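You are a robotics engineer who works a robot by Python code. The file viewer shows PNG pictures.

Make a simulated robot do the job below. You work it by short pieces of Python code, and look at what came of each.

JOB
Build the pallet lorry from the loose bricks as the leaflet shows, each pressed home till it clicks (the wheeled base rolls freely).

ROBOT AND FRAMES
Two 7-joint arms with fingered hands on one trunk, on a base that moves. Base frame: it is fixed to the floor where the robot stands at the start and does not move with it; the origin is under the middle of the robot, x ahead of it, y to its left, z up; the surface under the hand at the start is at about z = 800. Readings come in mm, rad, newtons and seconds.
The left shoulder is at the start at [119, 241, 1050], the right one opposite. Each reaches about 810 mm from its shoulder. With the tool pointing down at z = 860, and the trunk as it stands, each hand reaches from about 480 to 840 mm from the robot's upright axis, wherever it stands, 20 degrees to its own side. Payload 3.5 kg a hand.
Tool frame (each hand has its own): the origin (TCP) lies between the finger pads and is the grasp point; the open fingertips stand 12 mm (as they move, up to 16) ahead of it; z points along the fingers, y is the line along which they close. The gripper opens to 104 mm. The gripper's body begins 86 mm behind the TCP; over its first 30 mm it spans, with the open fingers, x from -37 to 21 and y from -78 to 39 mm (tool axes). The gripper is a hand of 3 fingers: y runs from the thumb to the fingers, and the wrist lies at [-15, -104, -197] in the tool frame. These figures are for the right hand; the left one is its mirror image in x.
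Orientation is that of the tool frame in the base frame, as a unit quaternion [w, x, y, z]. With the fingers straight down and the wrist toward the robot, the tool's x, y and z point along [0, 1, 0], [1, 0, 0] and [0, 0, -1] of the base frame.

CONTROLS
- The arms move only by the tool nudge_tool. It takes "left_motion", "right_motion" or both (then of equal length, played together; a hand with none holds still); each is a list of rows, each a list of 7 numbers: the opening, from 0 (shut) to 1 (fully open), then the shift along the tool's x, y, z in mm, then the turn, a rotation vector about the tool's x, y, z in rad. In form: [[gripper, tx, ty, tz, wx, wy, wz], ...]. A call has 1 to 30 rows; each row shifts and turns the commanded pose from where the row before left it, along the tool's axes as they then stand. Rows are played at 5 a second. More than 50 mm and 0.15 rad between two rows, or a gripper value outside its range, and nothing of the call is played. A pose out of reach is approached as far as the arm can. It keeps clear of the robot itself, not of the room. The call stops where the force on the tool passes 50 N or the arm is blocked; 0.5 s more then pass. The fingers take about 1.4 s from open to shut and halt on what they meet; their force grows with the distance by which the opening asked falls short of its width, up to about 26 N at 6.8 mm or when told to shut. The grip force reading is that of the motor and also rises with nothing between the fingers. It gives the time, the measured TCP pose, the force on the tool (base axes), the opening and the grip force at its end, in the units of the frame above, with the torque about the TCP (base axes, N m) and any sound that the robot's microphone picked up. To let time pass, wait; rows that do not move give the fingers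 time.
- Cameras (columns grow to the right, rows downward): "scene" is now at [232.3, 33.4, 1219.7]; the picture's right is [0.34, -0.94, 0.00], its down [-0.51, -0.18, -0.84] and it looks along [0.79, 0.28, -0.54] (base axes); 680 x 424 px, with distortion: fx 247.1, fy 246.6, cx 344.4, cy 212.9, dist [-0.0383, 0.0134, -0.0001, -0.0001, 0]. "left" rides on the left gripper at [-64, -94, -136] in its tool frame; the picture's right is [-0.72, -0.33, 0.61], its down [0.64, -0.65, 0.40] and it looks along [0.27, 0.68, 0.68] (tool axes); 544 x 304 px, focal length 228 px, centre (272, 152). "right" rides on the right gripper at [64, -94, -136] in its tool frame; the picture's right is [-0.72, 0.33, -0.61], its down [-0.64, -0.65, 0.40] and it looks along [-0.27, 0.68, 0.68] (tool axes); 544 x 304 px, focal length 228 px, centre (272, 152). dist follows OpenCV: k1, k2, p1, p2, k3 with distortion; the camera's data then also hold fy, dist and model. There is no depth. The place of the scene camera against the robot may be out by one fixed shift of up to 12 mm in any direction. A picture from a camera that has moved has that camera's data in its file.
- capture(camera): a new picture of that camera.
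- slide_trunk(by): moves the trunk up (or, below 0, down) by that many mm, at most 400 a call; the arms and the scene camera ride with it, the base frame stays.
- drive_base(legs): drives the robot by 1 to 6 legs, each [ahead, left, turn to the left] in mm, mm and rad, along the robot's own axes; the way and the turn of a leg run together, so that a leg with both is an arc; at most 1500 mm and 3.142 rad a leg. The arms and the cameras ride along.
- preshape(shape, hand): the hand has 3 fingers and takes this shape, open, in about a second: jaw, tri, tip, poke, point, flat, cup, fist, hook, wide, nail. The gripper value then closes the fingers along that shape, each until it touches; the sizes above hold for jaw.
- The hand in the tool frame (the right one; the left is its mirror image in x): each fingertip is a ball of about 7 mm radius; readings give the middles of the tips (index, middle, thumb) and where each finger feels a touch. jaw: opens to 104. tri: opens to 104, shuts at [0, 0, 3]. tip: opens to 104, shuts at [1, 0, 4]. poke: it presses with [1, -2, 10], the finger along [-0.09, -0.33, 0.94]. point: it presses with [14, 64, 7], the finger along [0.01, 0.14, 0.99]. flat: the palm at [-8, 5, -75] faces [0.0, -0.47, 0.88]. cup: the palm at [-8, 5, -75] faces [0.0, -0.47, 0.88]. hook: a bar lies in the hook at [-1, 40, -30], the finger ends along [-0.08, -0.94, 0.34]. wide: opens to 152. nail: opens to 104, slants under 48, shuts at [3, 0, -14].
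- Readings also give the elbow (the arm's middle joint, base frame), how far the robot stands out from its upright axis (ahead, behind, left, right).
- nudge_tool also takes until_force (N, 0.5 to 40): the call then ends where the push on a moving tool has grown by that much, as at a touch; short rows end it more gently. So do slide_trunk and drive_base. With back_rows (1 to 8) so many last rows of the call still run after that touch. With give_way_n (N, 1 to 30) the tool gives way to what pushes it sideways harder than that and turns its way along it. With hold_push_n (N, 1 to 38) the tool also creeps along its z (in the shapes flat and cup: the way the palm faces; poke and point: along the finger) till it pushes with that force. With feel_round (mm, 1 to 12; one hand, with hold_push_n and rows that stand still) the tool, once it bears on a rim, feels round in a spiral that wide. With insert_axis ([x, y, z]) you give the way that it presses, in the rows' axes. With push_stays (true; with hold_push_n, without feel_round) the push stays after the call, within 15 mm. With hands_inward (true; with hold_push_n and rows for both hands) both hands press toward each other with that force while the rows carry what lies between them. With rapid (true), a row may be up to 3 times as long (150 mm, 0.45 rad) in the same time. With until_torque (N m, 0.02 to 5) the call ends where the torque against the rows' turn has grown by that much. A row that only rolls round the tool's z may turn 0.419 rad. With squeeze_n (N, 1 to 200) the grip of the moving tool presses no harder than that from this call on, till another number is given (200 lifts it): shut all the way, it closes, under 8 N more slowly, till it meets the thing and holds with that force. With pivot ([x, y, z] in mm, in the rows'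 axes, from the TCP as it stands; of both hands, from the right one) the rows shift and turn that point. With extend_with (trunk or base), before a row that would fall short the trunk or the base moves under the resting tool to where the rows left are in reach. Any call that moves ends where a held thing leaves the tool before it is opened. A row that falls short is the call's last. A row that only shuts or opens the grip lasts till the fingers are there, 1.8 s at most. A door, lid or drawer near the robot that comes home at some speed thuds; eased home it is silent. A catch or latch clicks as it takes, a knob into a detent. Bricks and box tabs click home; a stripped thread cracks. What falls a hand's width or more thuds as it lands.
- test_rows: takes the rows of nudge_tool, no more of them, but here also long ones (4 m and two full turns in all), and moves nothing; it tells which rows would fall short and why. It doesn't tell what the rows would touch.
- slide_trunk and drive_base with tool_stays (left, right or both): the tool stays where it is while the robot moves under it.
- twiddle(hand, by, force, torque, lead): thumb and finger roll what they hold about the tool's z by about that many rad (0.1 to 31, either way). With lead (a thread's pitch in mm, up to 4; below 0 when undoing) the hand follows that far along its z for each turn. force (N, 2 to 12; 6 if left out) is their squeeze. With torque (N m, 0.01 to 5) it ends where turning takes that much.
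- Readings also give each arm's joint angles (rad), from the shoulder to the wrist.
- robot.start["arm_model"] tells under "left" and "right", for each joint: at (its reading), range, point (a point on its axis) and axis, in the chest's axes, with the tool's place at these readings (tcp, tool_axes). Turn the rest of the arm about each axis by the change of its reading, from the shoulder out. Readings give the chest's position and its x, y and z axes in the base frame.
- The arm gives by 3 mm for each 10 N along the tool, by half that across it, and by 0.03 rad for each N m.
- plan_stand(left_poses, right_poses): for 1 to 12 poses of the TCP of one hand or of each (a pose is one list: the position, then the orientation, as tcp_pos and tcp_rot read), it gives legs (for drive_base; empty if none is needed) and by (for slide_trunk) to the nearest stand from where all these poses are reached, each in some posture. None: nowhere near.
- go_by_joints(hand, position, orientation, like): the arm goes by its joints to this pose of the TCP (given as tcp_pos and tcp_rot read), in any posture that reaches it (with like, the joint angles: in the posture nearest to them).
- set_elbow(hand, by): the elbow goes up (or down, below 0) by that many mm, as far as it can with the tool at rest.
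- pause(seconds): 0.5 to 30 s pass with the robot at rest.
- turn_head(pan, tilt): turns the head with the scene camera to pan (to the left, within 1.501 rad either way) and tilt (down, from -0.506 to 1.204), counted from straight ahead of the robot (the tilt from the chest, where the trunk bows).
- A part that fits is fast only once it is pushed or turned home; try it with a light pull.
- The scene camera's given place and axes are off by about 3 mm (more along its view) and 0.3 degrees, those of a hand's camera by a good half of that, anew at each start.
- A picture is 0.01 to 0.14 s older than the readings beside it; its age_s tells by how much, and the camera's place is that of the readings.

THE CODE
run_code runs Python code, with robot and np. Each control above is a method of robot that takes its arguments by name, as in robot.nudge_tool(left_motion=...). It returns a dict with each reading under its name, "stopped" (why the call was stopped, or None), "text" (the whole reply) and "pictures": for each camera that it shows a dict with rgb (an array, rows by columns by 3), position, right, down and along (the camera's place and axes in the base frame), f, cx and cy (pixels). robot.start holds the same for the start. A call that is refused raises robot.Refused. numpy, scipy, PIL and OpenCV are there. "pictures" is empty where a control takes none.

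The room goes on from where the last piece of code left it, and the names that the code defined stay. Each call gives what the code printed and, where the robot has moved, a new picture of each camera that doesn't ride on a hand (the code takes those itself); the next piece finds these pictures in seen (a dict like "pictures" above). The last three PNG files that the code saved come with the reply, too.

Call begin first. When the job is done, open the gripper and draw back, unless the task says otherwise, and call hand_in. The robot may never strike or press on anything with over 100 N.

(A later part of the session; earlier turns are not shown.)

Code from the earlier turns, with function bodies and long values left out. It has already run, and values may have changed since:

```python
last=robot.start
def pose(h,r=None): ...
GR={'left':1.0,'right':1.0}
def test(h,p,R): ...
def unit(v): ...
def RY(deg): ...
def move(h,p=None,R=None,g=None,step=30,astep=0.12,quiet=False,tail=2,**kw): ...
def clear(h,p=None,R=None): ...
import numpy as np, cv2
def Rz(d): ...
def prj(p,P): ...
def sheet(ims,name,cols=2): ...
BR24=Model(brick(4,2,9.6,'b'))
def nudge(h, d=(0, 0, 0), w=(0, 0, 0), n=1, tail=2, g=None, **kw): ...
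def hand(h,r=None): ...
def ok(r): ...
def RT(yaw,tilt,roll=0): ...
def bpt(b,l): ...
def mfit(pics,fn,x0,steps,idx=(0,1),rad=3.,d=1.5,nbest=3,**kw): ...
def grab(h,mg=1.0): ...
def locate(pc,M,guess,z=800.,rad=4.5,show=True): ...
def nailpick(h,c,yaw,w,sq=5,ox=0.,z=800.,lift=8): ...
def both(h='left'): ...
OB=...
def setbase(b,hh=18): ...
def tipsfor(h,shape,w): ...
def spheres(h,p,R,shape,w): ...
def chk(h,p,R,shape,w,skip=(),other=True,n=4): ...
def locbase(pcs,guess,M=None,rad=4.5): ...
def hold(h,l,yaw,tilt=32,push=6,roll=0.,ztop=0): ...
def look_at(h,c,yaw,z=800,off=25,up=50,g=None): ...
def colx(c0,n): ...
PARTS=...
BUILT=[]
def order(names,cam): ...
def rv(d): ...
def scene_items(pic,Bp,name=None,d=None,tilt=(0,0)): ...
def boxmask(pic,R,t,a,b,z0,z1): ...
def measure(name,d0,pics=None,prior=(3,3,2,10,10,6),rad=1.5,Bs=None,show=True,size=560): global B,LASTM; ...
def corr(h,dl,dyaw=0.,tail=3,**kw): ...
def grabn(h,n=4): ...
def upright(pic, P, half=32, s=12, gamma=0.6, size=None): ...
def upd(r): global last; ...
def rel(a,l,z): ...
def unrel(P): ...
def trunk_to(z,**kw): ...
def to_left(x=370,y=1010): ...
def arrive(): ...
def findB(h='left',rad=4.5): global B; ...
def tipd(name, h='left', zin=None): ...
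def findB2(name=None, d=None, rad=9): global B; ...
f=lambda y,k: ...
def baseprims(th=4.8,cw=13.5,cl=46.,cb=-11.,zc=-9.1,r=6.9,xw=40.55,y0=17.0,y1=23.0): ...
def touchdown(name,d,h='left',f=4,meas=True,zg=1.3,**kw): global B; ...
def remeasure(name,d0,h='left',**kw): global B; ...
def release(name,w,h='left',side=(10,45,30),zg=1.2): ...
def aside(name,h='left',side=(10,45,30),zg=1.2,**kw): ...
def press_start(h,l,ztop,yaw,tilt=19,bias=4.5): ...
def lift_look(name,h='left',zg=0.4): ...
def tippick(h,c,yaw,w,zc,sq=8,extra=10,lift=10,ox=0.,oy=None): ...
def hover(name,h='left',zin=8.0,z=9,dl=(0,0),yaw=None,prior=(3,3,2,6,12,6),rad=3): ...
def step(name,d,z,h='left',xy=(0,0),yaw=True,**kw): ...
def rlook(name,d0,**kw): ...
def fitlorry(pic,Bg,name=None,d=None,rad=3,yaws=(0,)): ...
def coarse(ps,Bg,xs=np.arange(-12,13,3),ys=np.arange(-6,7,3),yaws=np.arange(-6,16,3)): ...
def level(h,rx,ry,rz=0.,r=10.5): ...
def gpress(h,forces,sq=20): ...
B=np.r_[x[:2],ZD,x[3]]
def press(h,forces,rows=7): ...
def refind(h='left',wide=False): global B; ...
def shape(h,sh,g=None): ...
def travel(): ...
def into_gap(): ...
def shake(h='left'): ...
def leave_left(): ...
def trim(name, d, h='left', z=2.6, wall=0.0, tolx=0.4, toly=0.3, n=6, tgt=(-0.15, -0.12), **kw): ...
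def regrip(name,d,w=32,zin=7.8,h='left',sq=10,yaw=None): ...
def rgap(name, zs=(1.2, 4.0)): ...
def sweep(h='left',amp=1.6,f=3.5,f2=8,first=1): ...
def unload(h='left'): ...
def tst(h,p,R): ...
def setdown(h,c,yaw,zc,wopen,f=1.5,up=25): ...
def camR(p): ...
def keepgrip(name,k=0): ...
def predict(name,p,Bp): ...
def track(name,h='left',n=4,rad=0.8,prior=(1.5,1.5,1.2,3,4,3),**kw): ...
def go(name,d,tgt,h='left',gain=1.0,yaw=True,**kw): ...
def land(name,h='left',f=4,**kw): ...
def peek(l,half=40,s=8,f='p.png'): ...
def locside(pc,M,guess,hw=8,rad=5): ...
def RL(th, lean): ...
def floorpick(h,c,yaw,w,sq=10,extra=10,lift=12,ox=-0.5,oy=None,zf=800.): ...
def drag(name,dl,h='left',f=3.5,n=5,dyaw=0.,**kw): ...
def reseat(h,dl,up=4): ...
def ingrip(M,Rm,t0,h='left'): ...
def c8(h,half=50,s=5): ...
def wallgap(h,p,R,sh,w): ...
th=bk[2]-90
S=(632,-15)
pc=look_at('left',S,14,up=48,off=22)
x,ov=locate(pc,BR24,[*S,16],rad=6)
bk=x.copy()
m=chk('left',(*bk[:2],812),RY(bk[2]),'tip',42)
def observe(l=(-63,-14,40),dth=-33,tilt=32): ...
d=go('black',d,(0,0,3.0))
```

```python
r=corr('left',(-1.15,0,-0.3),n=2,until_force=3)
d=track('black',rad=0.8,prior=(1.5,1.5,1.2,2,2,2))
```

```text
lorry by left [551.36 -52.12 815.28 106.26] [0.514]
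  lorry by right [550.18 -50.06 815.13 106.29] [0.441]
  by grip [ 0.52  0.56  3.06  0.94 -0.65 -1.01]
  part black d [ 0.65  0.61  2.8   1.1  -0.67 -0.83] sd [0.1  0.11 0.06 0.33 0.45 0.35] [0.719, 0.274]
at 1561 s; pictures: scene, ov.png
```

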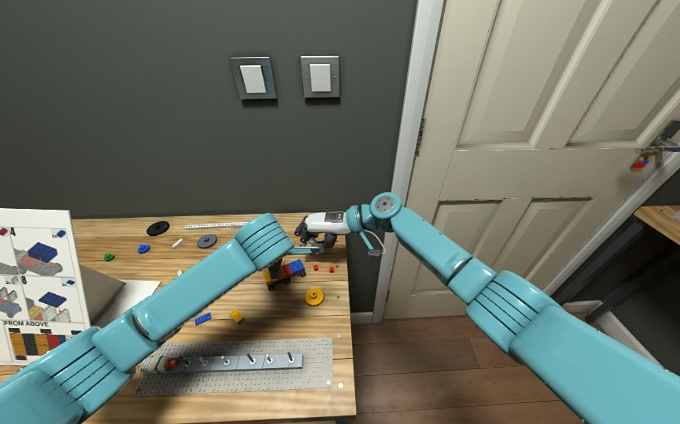

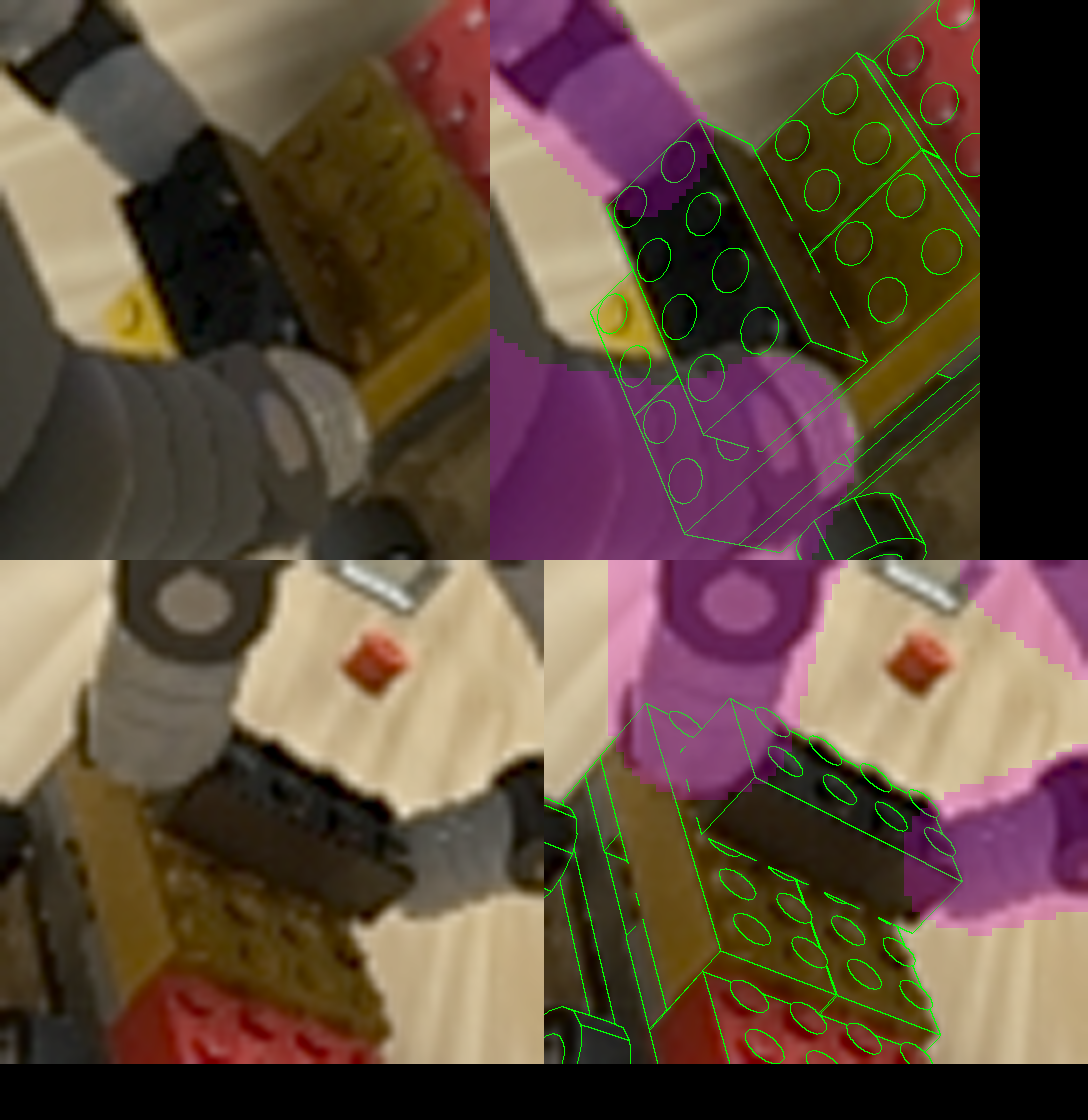

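```python
r=corr('left',(-0.45,-0.3,0),dyaw=0.3,tail=0)
d=land('black',f=3.5,prior=(1.5,1.5,1.2,2,2,2))
```

```text
touch [543.1, -30.6, 842.5] [-0.1, 0.3, 1.0] True
push [541.7, -28.8, 841.1] [-0.3, -1.2, 4.0] None
  tips [[-0.9, 21.3, 3.4], [9.4, -1.4, -59.2], [0.1, -20.3, 2.6]] touch [[-1.2, 17.5, 3.7], None, [-0.8, -15.2, 3.6]] w 27.9 gf 9.2
  lorry by left [551.83 -53.41 815.27 106.33] [0.515]
  lorry by right [550.51 -51.86 815.34 106.28] [0.449]
  by grip [ 1.09  0.27  1.64  0.75 -0.61 -1.05]
  part black d [ 0.77 -0.03  1.7   0.86  2.75 -1.28] sd [0.1  0.1  0.06 0.31 0.47 0.37] [0.688, 0.312]
at 1565 s; pictures: scene, ov.png
```

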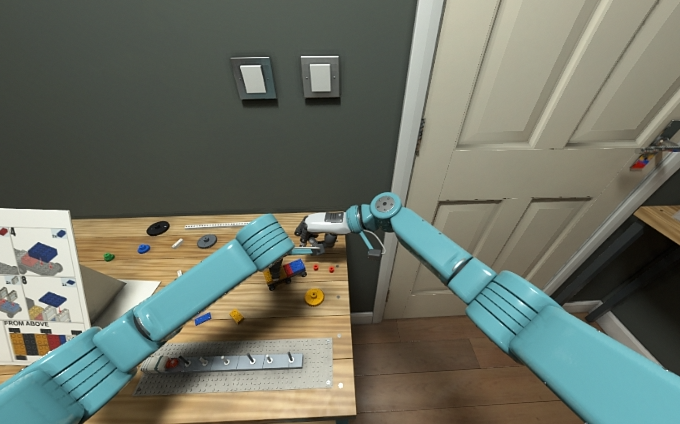

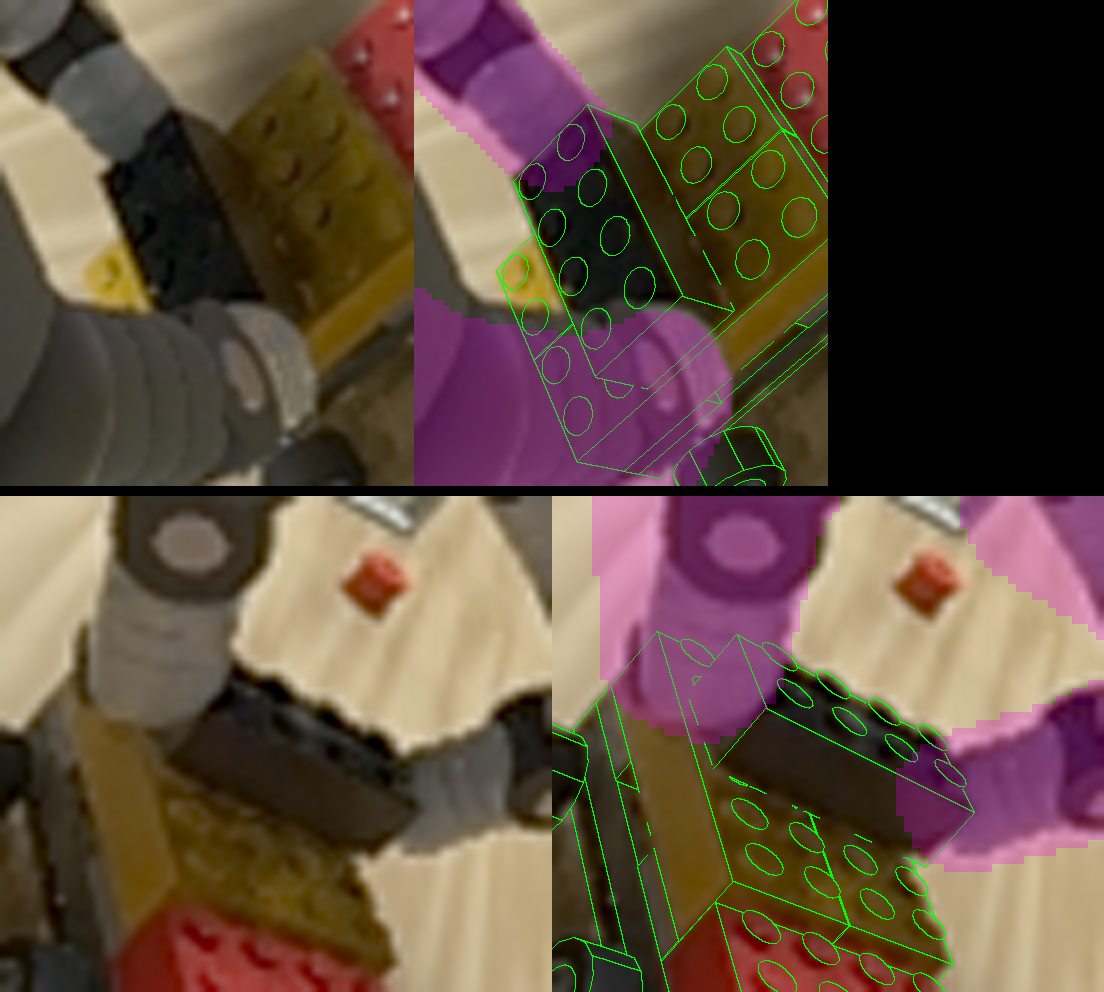

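```python
unload();d=release('black',43,zg=1.6)
```

```text
tips [[-0.1, 28.5, 4.0], [9.1, -3.8, -48.0], [-0.6, -29.5, 2.8]] touch None w 42.4 gf 0.0
  lorry by left [552.28 -53.45 815.79 106.41] [0.03 0.01 0.06 0.03] [0.53]
  lorry by right [550.41 -51.66 815.34 106.29] [0.05 0.11 0.07 0.05] [0.434]
  part black d [ 1.22 -0.84  1.28  0.68  0.35 -1.4 ] sd [0.06 0.05 0.05 0.27 0.36 0.19] [0.549, 0.427]
at 1571 s; pictures: scene, ov.png
```

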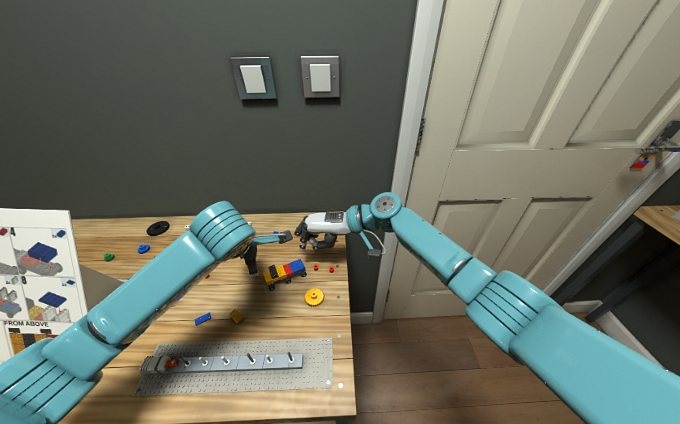

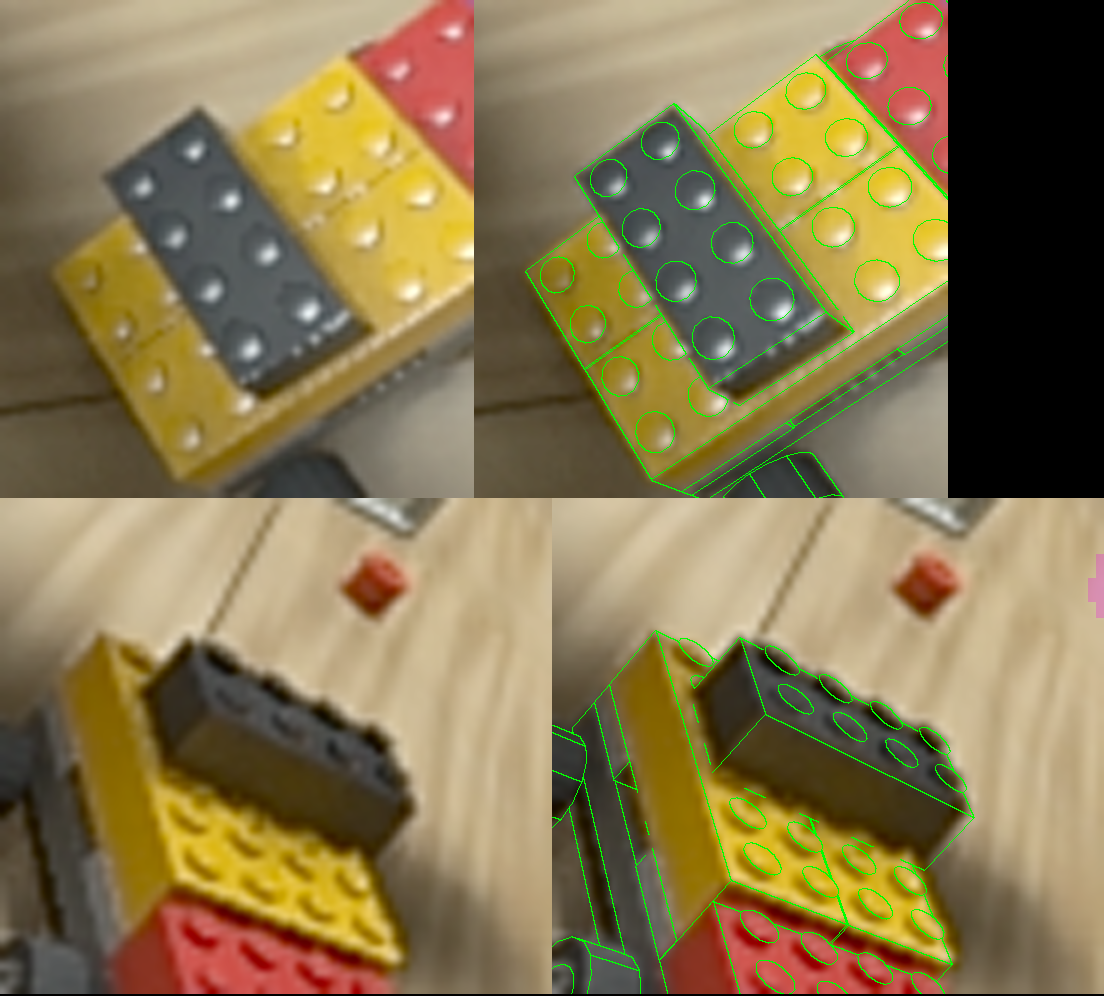

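```python
def flat(name,d0,z=1.65,pics=None,Bs=None,rad=0.8):
    if pics is None: pics,Bs,_=LASTM
    M=PARTS[name][0];out=[]
    def rf(items):
        _,yw,c,_=PARTS[name];return [min([i for i in items if i[0] is M],key=lambda i:np.linalg.norm(i[2]-bpt(B,np.array(c)+d0[:3])))]
    for k in range(len(pics)):
        f=lambda y,_:(pics[k],scene_items(pics[k],Bs[k],name,np.array([y[0],y[1],z,0,0,y[2]])))
        x,sd,co=mfit([pics[k]],f,np.array([d0[0],d0[1],d0[5]]),[.25,.25,1],rad=rad,nbest=2,prior=(3,3,4),roifn=rf);print('  flat',pics[k]['h'],x,sd,co);out.append(x)
    return out
flat('black',d);flat('black',d,z=1.3)
```

```text
flat left [ 1.26 -1.13 -1.67] [0.03 0.04 0.19] [0.533]
  flat right [ 0.66  0.06 -0.22] [0.1  0.08 0.52] [0.421]
  flat left [ 1.29 -1.24 -1.66] [0.03 0.04 0.19] [0.533]
  flat right [ 1.36 -0.4  -0.55] [0.09 0.08 0.53] [0.419]
at 1571 s; pictures: none, as the robot has not moved
```

```python
def studs_of(n):
    M,yw,c,(a,b,h)=PARTS[n]
    xs=np.arange(-a+4,a,8);ys=np.arange(-b+4,b,8)
    if n=='slope': xs=[4]
    return np.array([[c[0]+x,c[1]+y,c[2]+h+1.7] for x in xs for y in ys])
def covered(P,names):
    for n in names:
        _,_,c,(a,b,h)=PARTS[n]
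        if abs(P[0]-c[0])<a and abs(P[1]-c[1])<b and c[2]<P[2]<c[2]+h+0.1: return True
    return False
def hidden(P,cam,names,skip):
    for n in names:
        if n==skip: continue
        _,_,c,(a,b,h)=PARTS[n];lo=np.array([c[0]-a-2,c[1]-b-2,c[2]]);hi=np.array([c[0]+a+2,c[1]+b+2,c[2]+h+3.4])
        if hi[2]<P[2]+2: continue
        for t in np.linspace(0.005,0.4,60):
            Q=P+(cam-P)*t
            if (Q>lo).all() and (Q<hi).all() and Q[2]>P[2]+1: return True
    return False
def glints(name,d,pic=None,Bp=None,z=1.65,thr=18,show=True):
    if pic is None: pic=LASTM[0][0];Bp=LASTM[1][0]
    RB=Rz(Bp[3]);t=np.array(Bp[:3]);cam=RB.T@(np.array(pic['position'])-t);names=[n for n in BUILT if n!=name]+[name];res=[]
    g=np.asarray(pic['rgb'],np.float32).min(2);ims=[]
    for n in names:
        for P in studs_of(n):
            if covered(P,[m for m in names if m!=n]) or hidden(P,cam,names,n): continue
            Pz=P+([0,0,z] if n==name else 0);C=Pz+([d[0],d[1],0] if n==name else 0)
            s=4;X,Y=np.meshgrid(np.arange(-4,4.01,1/s),np.arange(-4,4.01,1/s));W=np.stack([C[0]+X,C[1]+Y,C[2]+0*X],-1).reshape(-1,3)@RB.T+t
            uv=prj(pic,W).astype(np.float32)
            if uv[:,0].min()<1 or uv[:,0].max()>542 or uv[:,1].min()<1 or uv[:,1].max()>302: continue
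            if pic['mask'][uv[:,1].round().astype(int),uv[:,0].round().astype(int)].min()==0: continue
            a=cv2.remap(g,uv[:,0].reshape(X.shape),uv[:,1].reshape(X.shape),cv2.INTER_CUBIC)
            m=(X**2+Y**2<3.3**2);bg=np.median(a[m]);pk=a[m].max()
            if pk-bg<thr: continue
            w=np.clip(a-bg-0.45*(pk-bg),0,None)*m;o=np.array([(w*X).sum(),(w*Y).sum()])/w.sum()+C[:2]-Pz[:2]
            v=unit(cam-Pz);res.append((n==name,*P[:2],*o,*v[:2],pk-bg))
    A=np.array(res,float);ref=A[A[:,0]==0];pa=A[A[:,0]==1]
    if len(pa)<3 or len(ref)<5: print('too few',len(pa),len(ref));return None
    c=np.array(PARTS[name][2][:2]);F=lambda Q:np.c_[np.ones(len(Q)),(Q[:,1:3]-c)/30]
    w=np.exp(-np.linalg.norm(ref[:,1:3]-c,axis=1)/50)
    for it in range(3):
        co=np.linalg.solve((F(ref)*w[:,None]).T@F(ref)+np.diag([0,.3,.3]),(F(ref)*w[:,None]).T@ref[:,3:5]);e=np.linalg.norm(ref[:,3:5]-F(ref)@co,axis=1);w=np.exp(-np.linalg.norm(ref[:,1:3]-c,axis=1)/50)/(1+(e/0.25)**2)
    o=pa[:,3:5]-F(pa)@co;q=pa[:,1:3]-c;w=np.ones(2*len(pa))
    J=np.r_[np.c_[np.ones(len(q)),np.zeros(len(q)),-q[:,1]],np.c_[np.zeros(len(q)),np.ones(len(q)),q[:,0]]];y=np.r_[o[:,0],o[:,1]]
    for it in range(3): s_=np.linalg.lstsq(J*w[:,None],y*w,rcond=None)[0];e2=y-J@s_;w=1/np.sqrt(1+(e2/0.25)**2)
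    print('  glints: n',len(pa),len(ref),'ref med err',round(float(np.median(e)),2),'part rms',round(float(e2.std()),2),'-> dx,dy,yaw',np.round([s_[0],s_[1],np.degrees(s_[2])],2))
    return np.array([s_[0],s_[1],np.degrees(s_[2])])
glints('black',d)
```

```text
glints: n 8 36 ref med err 0.12 part rms 0.06 -> dx,dy,yaw [ 1.21 -0.5  -1.25]
at 1571 s; pictures: none, as the robot has not moved
```

```python
d=np.array([1.21,-0.5,1.65,0,0,-1.25])
regrip('black',d,zin=7.0,sq=9)
d=remeasure('black',d,prior=(0.3,2,0.3,1,1,2),rad=1.0);keepgrip('black')
```

```text
at [543.7, -29.0, 840.4] want [544.38 -28.77 841.15]
shut [543.6, -29.0, 840.4] [-0.5, 0.5, 0.6] None
  tips [[-0.2, 20.2, 4.1], [9.1, -4.0, -54.3], [0.0, -21.4, 2.4]] touch [[-0.3, 16.6, 4.5], None, [-0.4, -15.9, 3.8]] w 26.1 gf 8.7
  lorry by left [551.13 -53.55 815.51 106.43] [0.06 0.03 0.11 0.05] [0.526]
  lorry by right [550.43 -51.56 815.35 106.2 ] [0.06 0.13 0.09 0.06] [0.442]
  part black d [ 1.15  0.09  1.77  0.51  1.46 -1.9 ] sd [0.09 0.11 0.07 0.31 0.39 0.4 ] [0.721, 0.329]
at 1577 s; pictures: scene, ov.png
```

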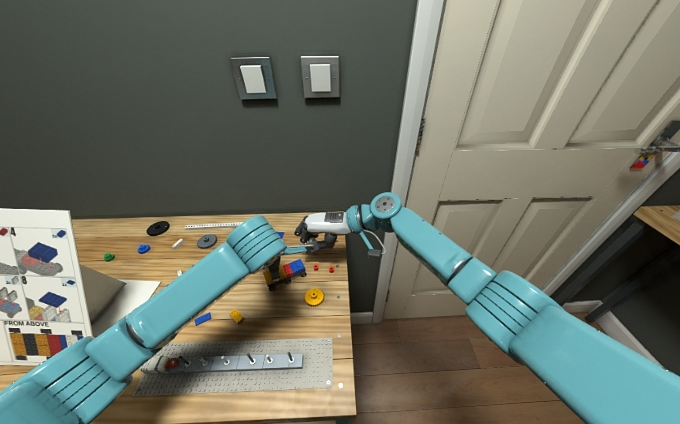

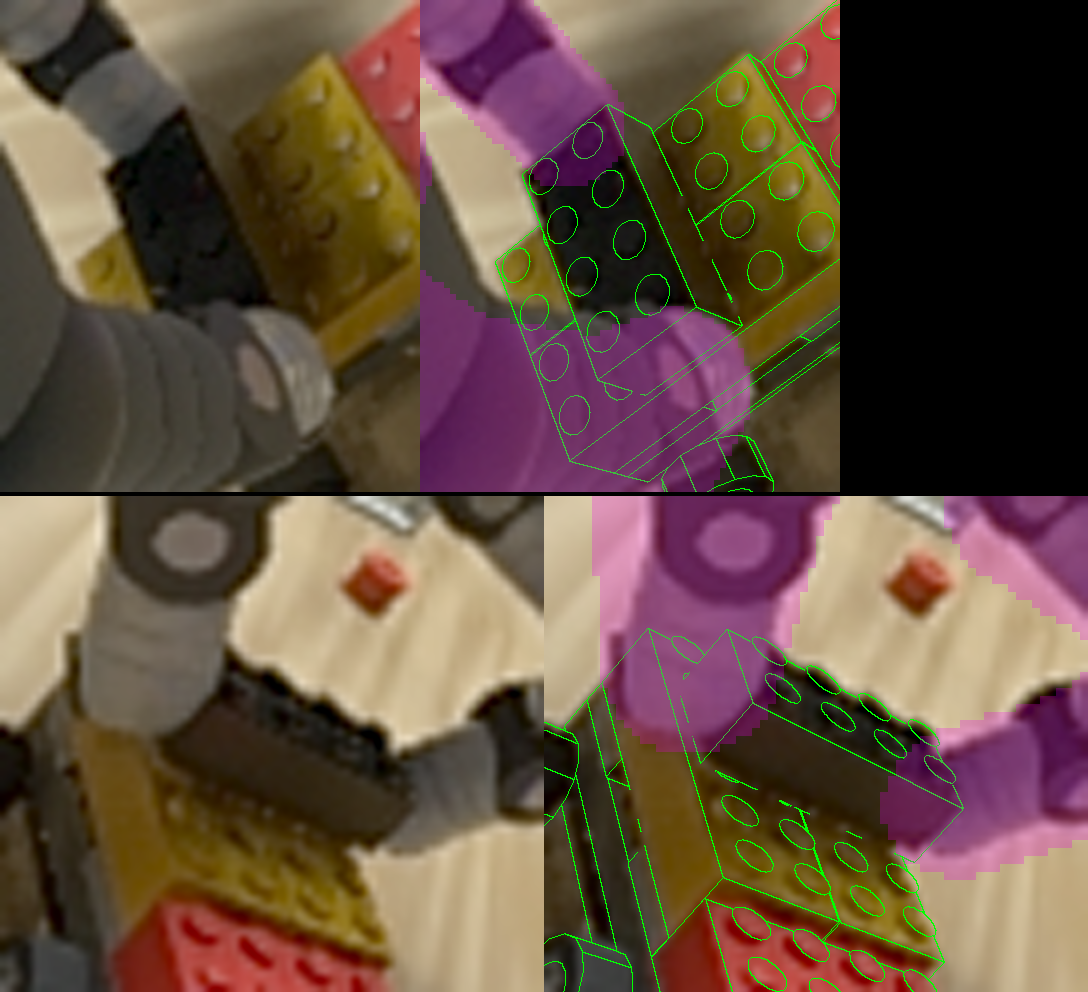

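```python
P2=(1.0,1.5,1.2,1.5,1.5,1.5)
ok(corr('left',(0,0,1.3),tail=1));ok(corr('left',(-1.2,0,-0.3),dyaw=1.6,n=2))
d=track('black',prior=P2)
```

```text
lorry by left [551.96 -53.44 815.8  106.33] [0.521]
  lorry by right [550.41 -51.54 815.33 106.24] [0.436]
  by grip [-0.29 -0.38  2.8   0.49  1.56 -0.41]
  part black d [-0.83 -0.35  3.11 -0.37  3.9   0.27] sd [0.09 0.12 0.07 0.36 0.44 0.38] [0.709, 0.336]
at 1578 s; pictures: scene, ov.png
```

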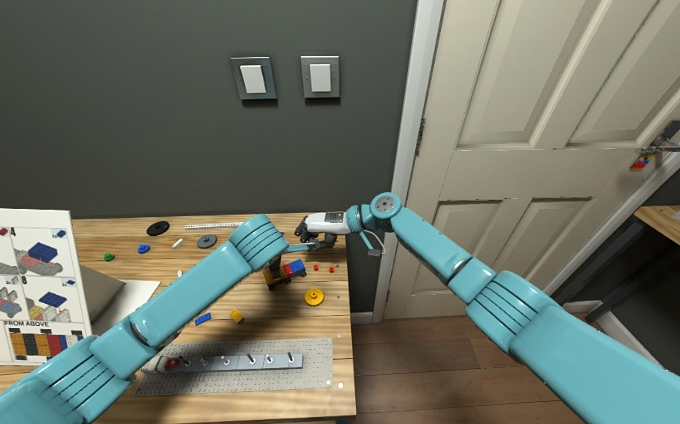

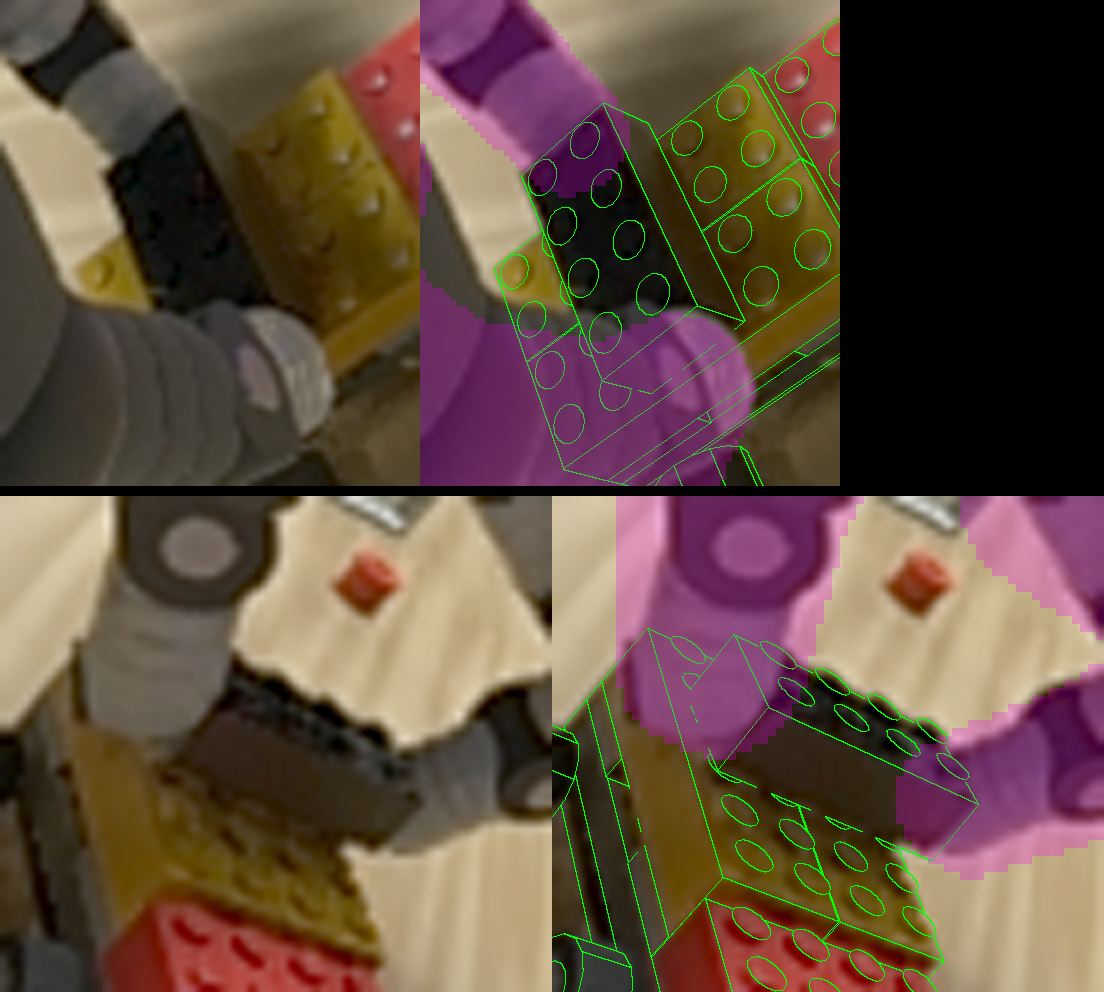

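```python
d=land('black',f=4,prior=P2,show=False)
sweep('left',amp=1.2,f=4,f2=7,first=1 if d[1]<0 else -1)
d=track('black',prior=P2)
```

```text
touch [543.9, -30.4, 840.1] [0.0, 0.2, 0.7] True
push [543.9, -30.4, 839.7] [-1.0, 0.3, 4.6] None
  tips [[-0.2, 20.2, 4.1], [9.0, -3.1, -58.8], [0.0, -21.4, 2.4]] touch [[-0.2, 16.3, 4.5], None, [-0.4, -15.9, 2.5]] w 26.1 gf 9.0
  lorry by left [552.32 -54.11 815.76 106.24] [0.528]
  lorry by right [550.81 -52.8  815.36 106.2 ] [0.446]
  by grip [ 0.55  0.14  0.82  0.34  1.57 -0.38]
  part black d [ 0.65 -0.19  1.29 -0.12  1.76 -0.03] sd [0.11 0.09 0.07 0.36 0.5  0.4 ] [0.715, 0.268]
sweep [544.4, -30.1, 839.3] [-0.2, -1.0, 3.6] None
push [544.2, -31.7, 838.7] [-1.9, -1.0, 6.0]
  tips [[-0.2, 20.2, 4.1], [9.0, -3.1, -58.8], [-0.5, -23.2, 3.1]] touch [[-0.5, 15.3, 4.7], None, [-1.0, -16.2, 2.8]] w 27.0 gf 9.0
  lorry by left [552.33 -55.52 815.56 106.25] [0.533]
  lorry by right [550.71 -52.98 815.3  106.24] [0.43]
  by grip [ 0.97 -0.23 -0.01  0.35  1.62 -0.4 ]
  part black d [ 0.87 -0.03  1.12 -0.78  0.69 -0.01] sd [0.12 0.12 0.08 0.29 0.51 0.31] [0.724, 0.286]
at 1587 s; pictures: scene, ov.png
```

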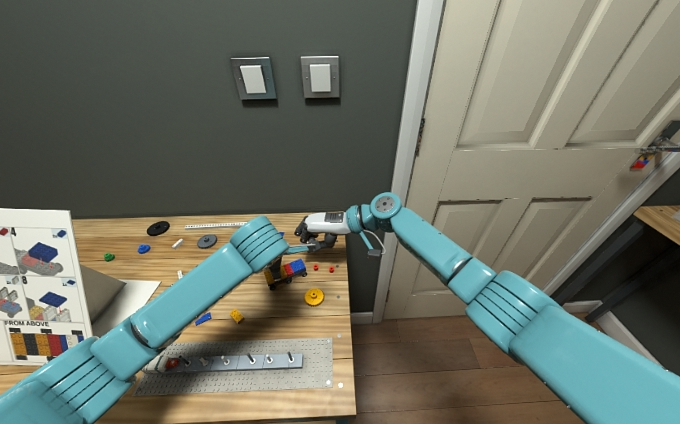

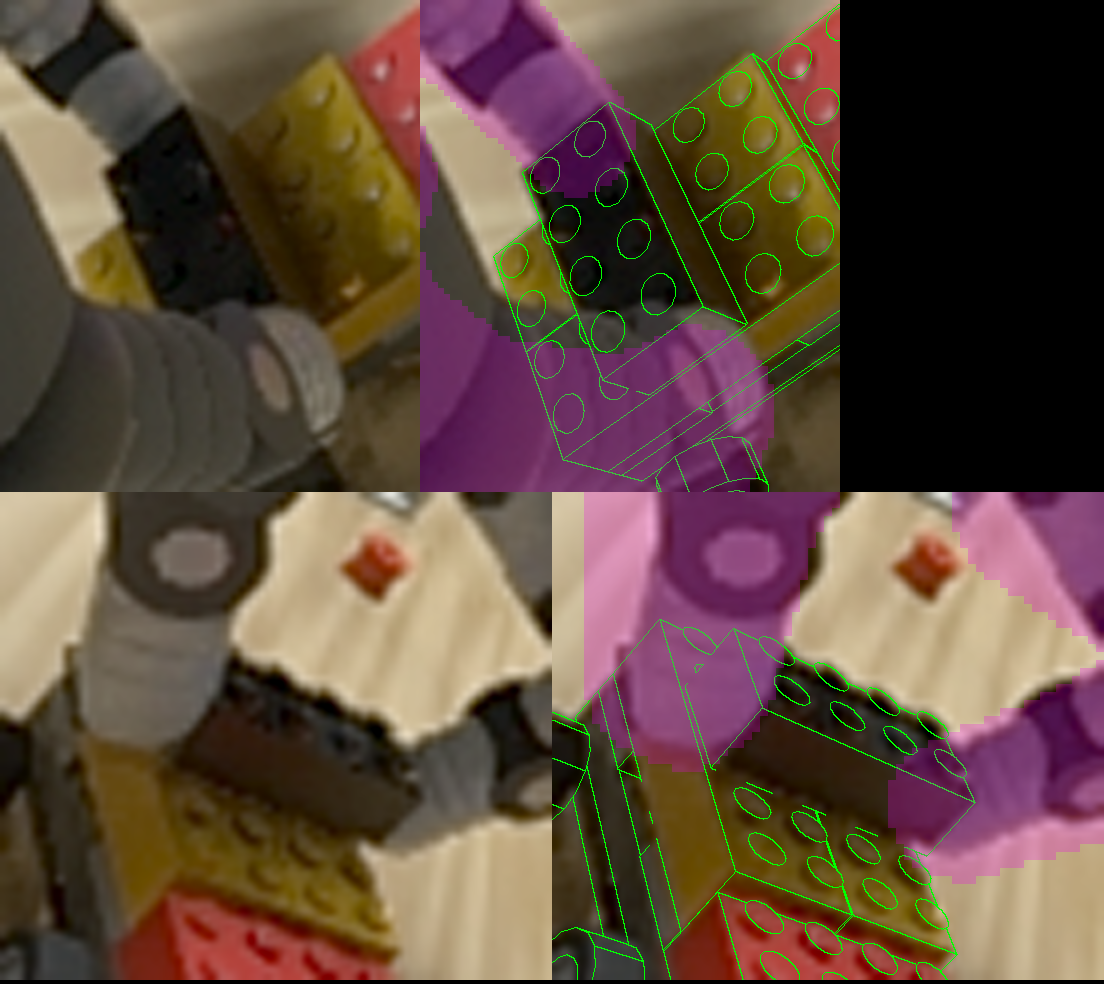

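```python
unload();d=release('black',43,zg=1.3);glints('black',d,z=1.3)
```

```text
tips [[-0.8, 29.1, 3.7], [8.6, -3.9, -48.4], [0.2, -30.6, 3.1]] touch None w 41.7 gf 0.1
  lorry by left [551.64 -55.02 815.21 106.48] [0.03 0.02 0.07 0.02] [0.532]
  lorry by right [550.86 -52.68 815.23 106.22] [0.05 0.11 0.07 0.05] [0.439]
  part black d [ 0.87 -0.7   1.29  1.42  0.77  1.4 ] sd [0.06 0.05 0.05 0.26 0.37 0.19] [0.548, 0.433]
  glints: n 8 36 ref med err 0.12 part rms 0.06 -> dx,dy,yaw [ 0.72 -0.34  1.19]
at 1594 s; pictures: scene, ov.png
```

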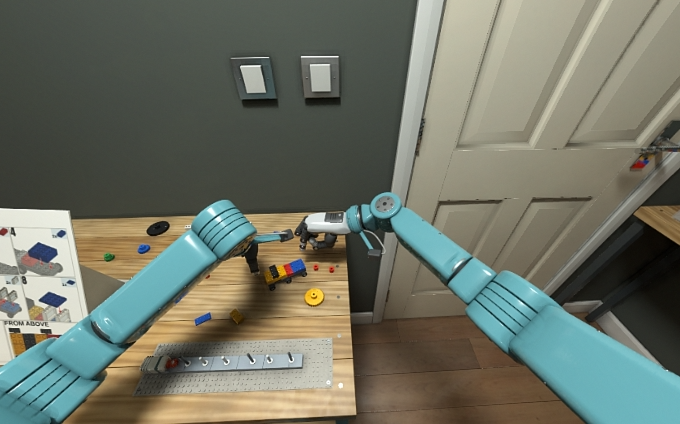

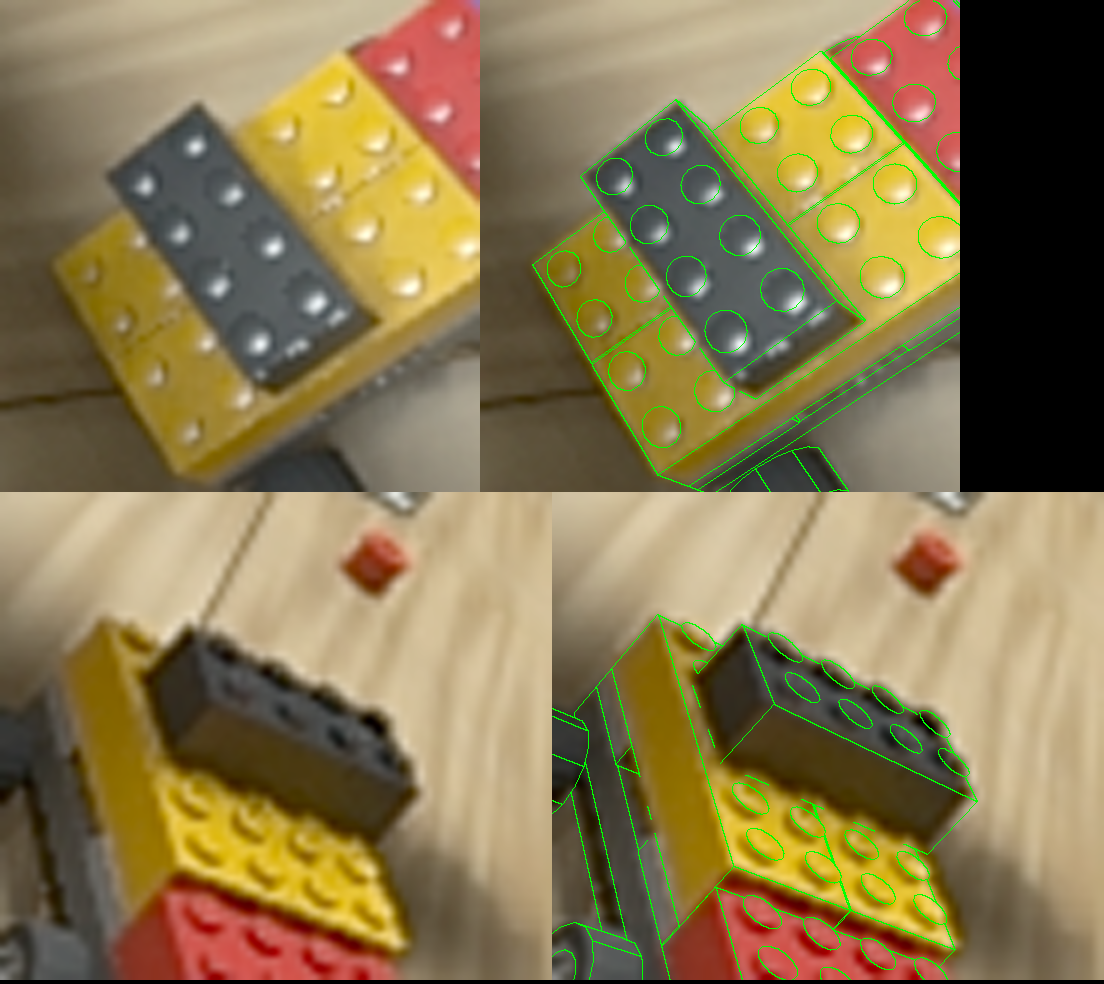

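```python
dk=np.array([0.6,-0.1,1.65,0,0,1.2])
Ro=RT(B[3]-25,32);tr=np.array(last['right_fingertips'][0]);print(tr)
Pc=bpt(B,(-48-7-5,0,5.5))-Ro@tr
chk('right',Pc,Ro,'poke',0,n=6)
ok(move('right',Pc+Rz(B[3])@np.array([-4,0,22]),Ro,quiet=True,step=12));ok(move('right',Pc,Ro,quiet=True,step=6,until_force=3))
peek((-45,0,5),40,9)
```

```text
[2.  1.  3.4]
chk right [(6.5, 'base'), (8.0, 'wheels'), (8.3, 'bush1'), (21.4, 'bush2'), (46.8, 'ygear'), (94.0, 'otherhand')]
at 1596 s; pictures: scene, p.png
```

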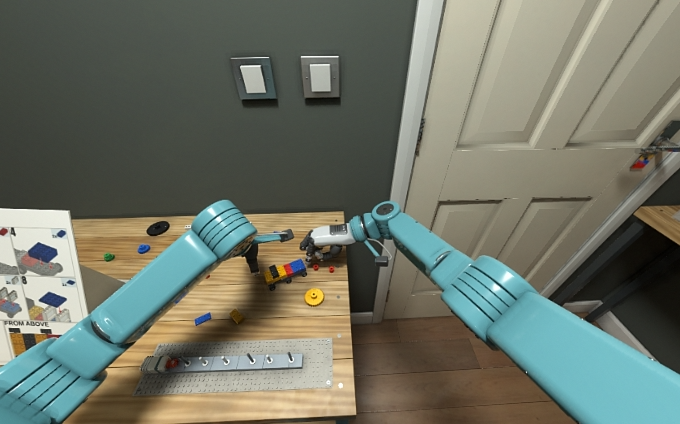

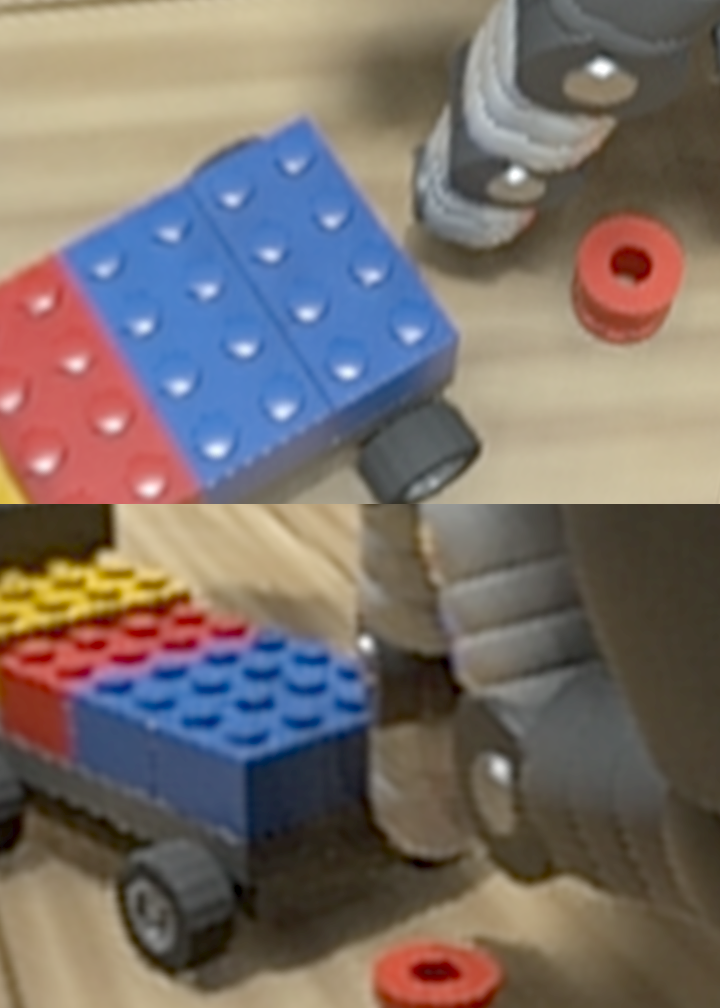

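```python
ok(corr('right',(6,0,0),n=6,until_force=3))
d=remeasure('black',dk,show=False);g_=glints('black',d)
dk=np.array([g_[0],g_[1],1.65,0,0,g_[2]])
regrip('black',dk,zin=7.0,sq=9)
d=remeasure('black',dk,prior=(0.3,2,0.3,1,1,2),rad=1.0);keepgrip('black')
```

```text
lorry by left [551.67 -54.9  815.15 106.58] [0.02 0.02 0.04 0.03] [0.548]
  lorry by right [550.3  -51.85 815.91 106.35] [0.06 0.15 0.06 0.07] [0.434]
  part black d [ 0.6  -0.35  1.52 -0.05  1.94  0.8 ] sd [0.06 0.06 0.05 0.27 0.35 0.2 ] [0.592, 0.433]
  glints: n 8 33 ref med err 0.09 part rms 0.08 -> dx,dy,yaw [ 0.68 -0.21  1.19]
at [543.2, -29.9, 842.7] want [543.56 -30.83 841.15]
shut [543.2, -29.8, 842.7] [0.4, 0.7, -0.5] None
  tips [[0.4, 20.2, 3.8], [7.9, -3.8, -56.0], [-0.1, -22.1, 3.6]] touch [[-0.2, 15.0, 4.1], None, [-0.4, -16.7, 2.8]] w 28.2 gf 9.1
  lorry by left [552.77 -53.96 815.71 106.21] [0.06 0.03 0.1  0.05] [0.559]
  lorry by right [550.35 -50.85 815.71 106.28] [0.06 0.17 0.07 0.08] [0.453]
  part black d [ 0.14  0.77  2.01 -0.92  1.23  1.36] sd [0.09 0.13 0.07 0.34 0.44 0.34] [0.689, 0.541]
at 1604 s; pictures: scene, ov.png
```

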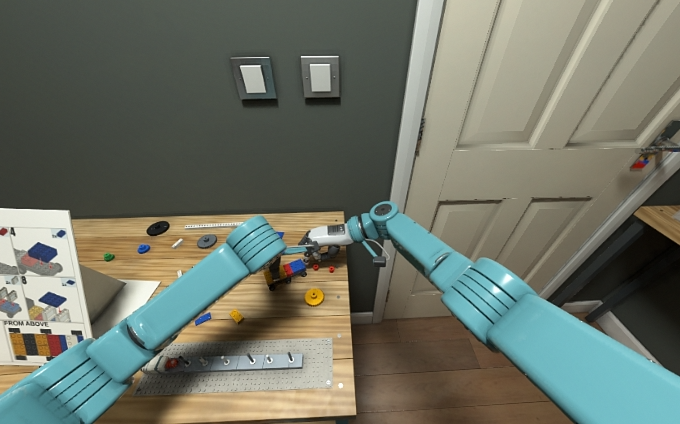

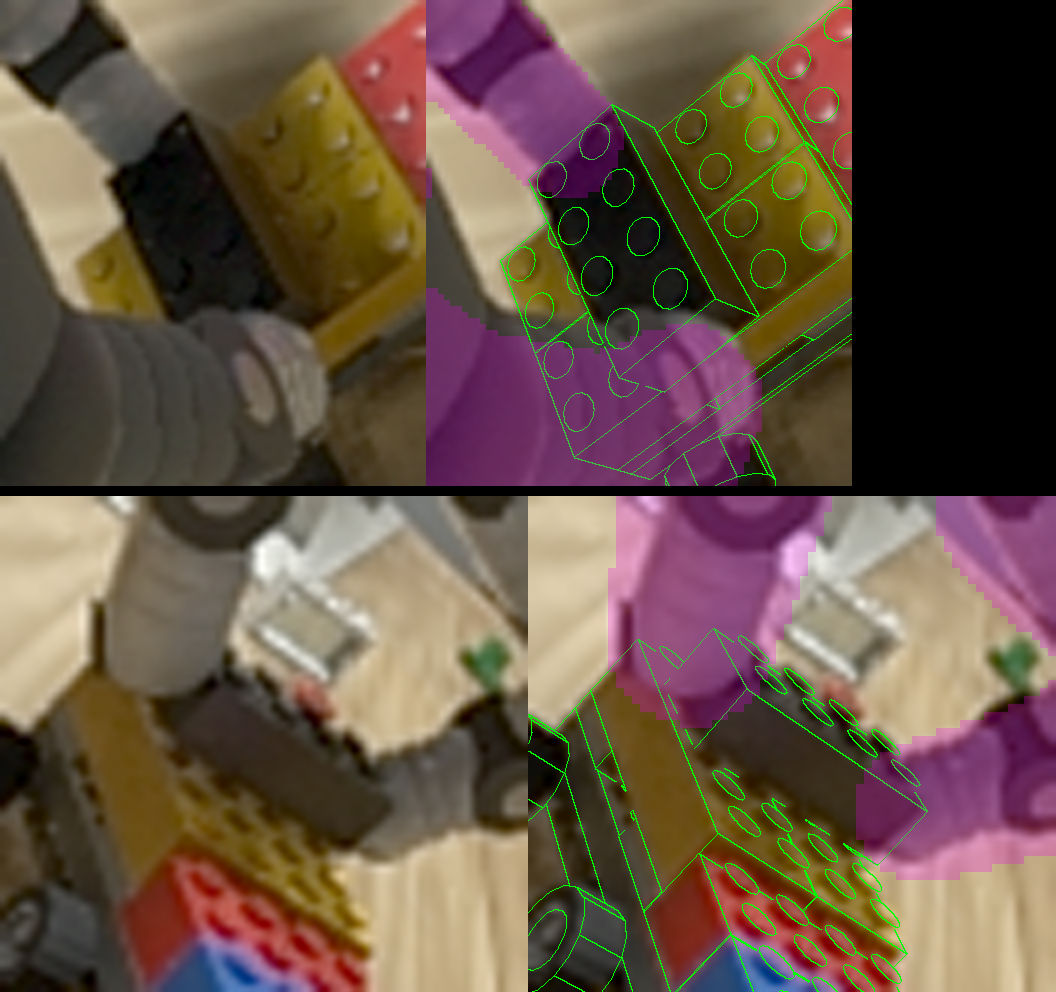

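```python
def zig(h='left',dx=-2.5,y0=0.,amp=0.9,cyc=3,dyaw=0.,f=4):
    R=pose(h)[1];RB=Rz(B[3]);n=cyc*8;t=np.arange(n+1)
    tri=2/np.pi*np.arcsin(np.sin(2*np.pi*t/8));Y=amp*tri+y0*np.minimum(1,t/2);X=dx*t/n;A=np.radians(dyaw)*np.minimum(1,t/8)
    rows=[[GR[h],*(R.T@RB@np.array([X[i+1]-X[i],Y[i+1]-Y[i],0])),*(R.T@np.array([0,0,A[i+1]-A[i]]))] for i in range(n)]+[[GR[h],0,0,0,0,0,0]]*2
    r=upd(robot.nudge_tool(**{h+'_motion':[[float(v) for v in q] for q in rows]},hold_push_n=f));print('zig',r[h+'_tcp_pos'],r[h+'_ft_force'],r['stopped'],'| other',r['right_ft_force' if h=='left' else 'left_ft_force'],r['right_fingertips'][0]);hand(h)
r=upd(robot.nudge_tool(left_motion=[[0,0,0,0,0,0,0]]*6,hold_push_n=4));print(r['left_tcp_pos'],r['left_ft_force'])
zig(dx=-2.5,y0=-0.3,dyaw=-1.0)
d=track('black',prior=P2)
```

```text
[542.3, -30.2, 841.4] [-0.3, -0.5, 3.5]
zig [544.2, -32.5, 841.3] [-0.7, 1.3, 3.4] None | other [1.2, -0.5, -0.4] [2.2, -1.0, 3.4]
  tips [[0.4, 20.2, 3.8], [8.3, -3.0, -57.3], [-0.1, -22.1, 3.6]] touch [[0.2, 15.4, 4.0], None, [0.1, -16.3, 3.5]] w 27.8 gf 9.0
  lorry by left [553.75 -56.09 815.89 106.37] [0.577]
  lorry by right [550.98 -52.66 815.71 106.31] [0.468]
  by grip [-0.67  1.07  0.3  -0.92  1.31  0.46]
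  part black d [-0.43  0.87  1.36 -0.83  2.62  0.65] sd [0.1  0.12 0.07 0.43 0.48 0.35] [0.692, 0.547]
at 1611 s; pictures: scene, ov.png
```

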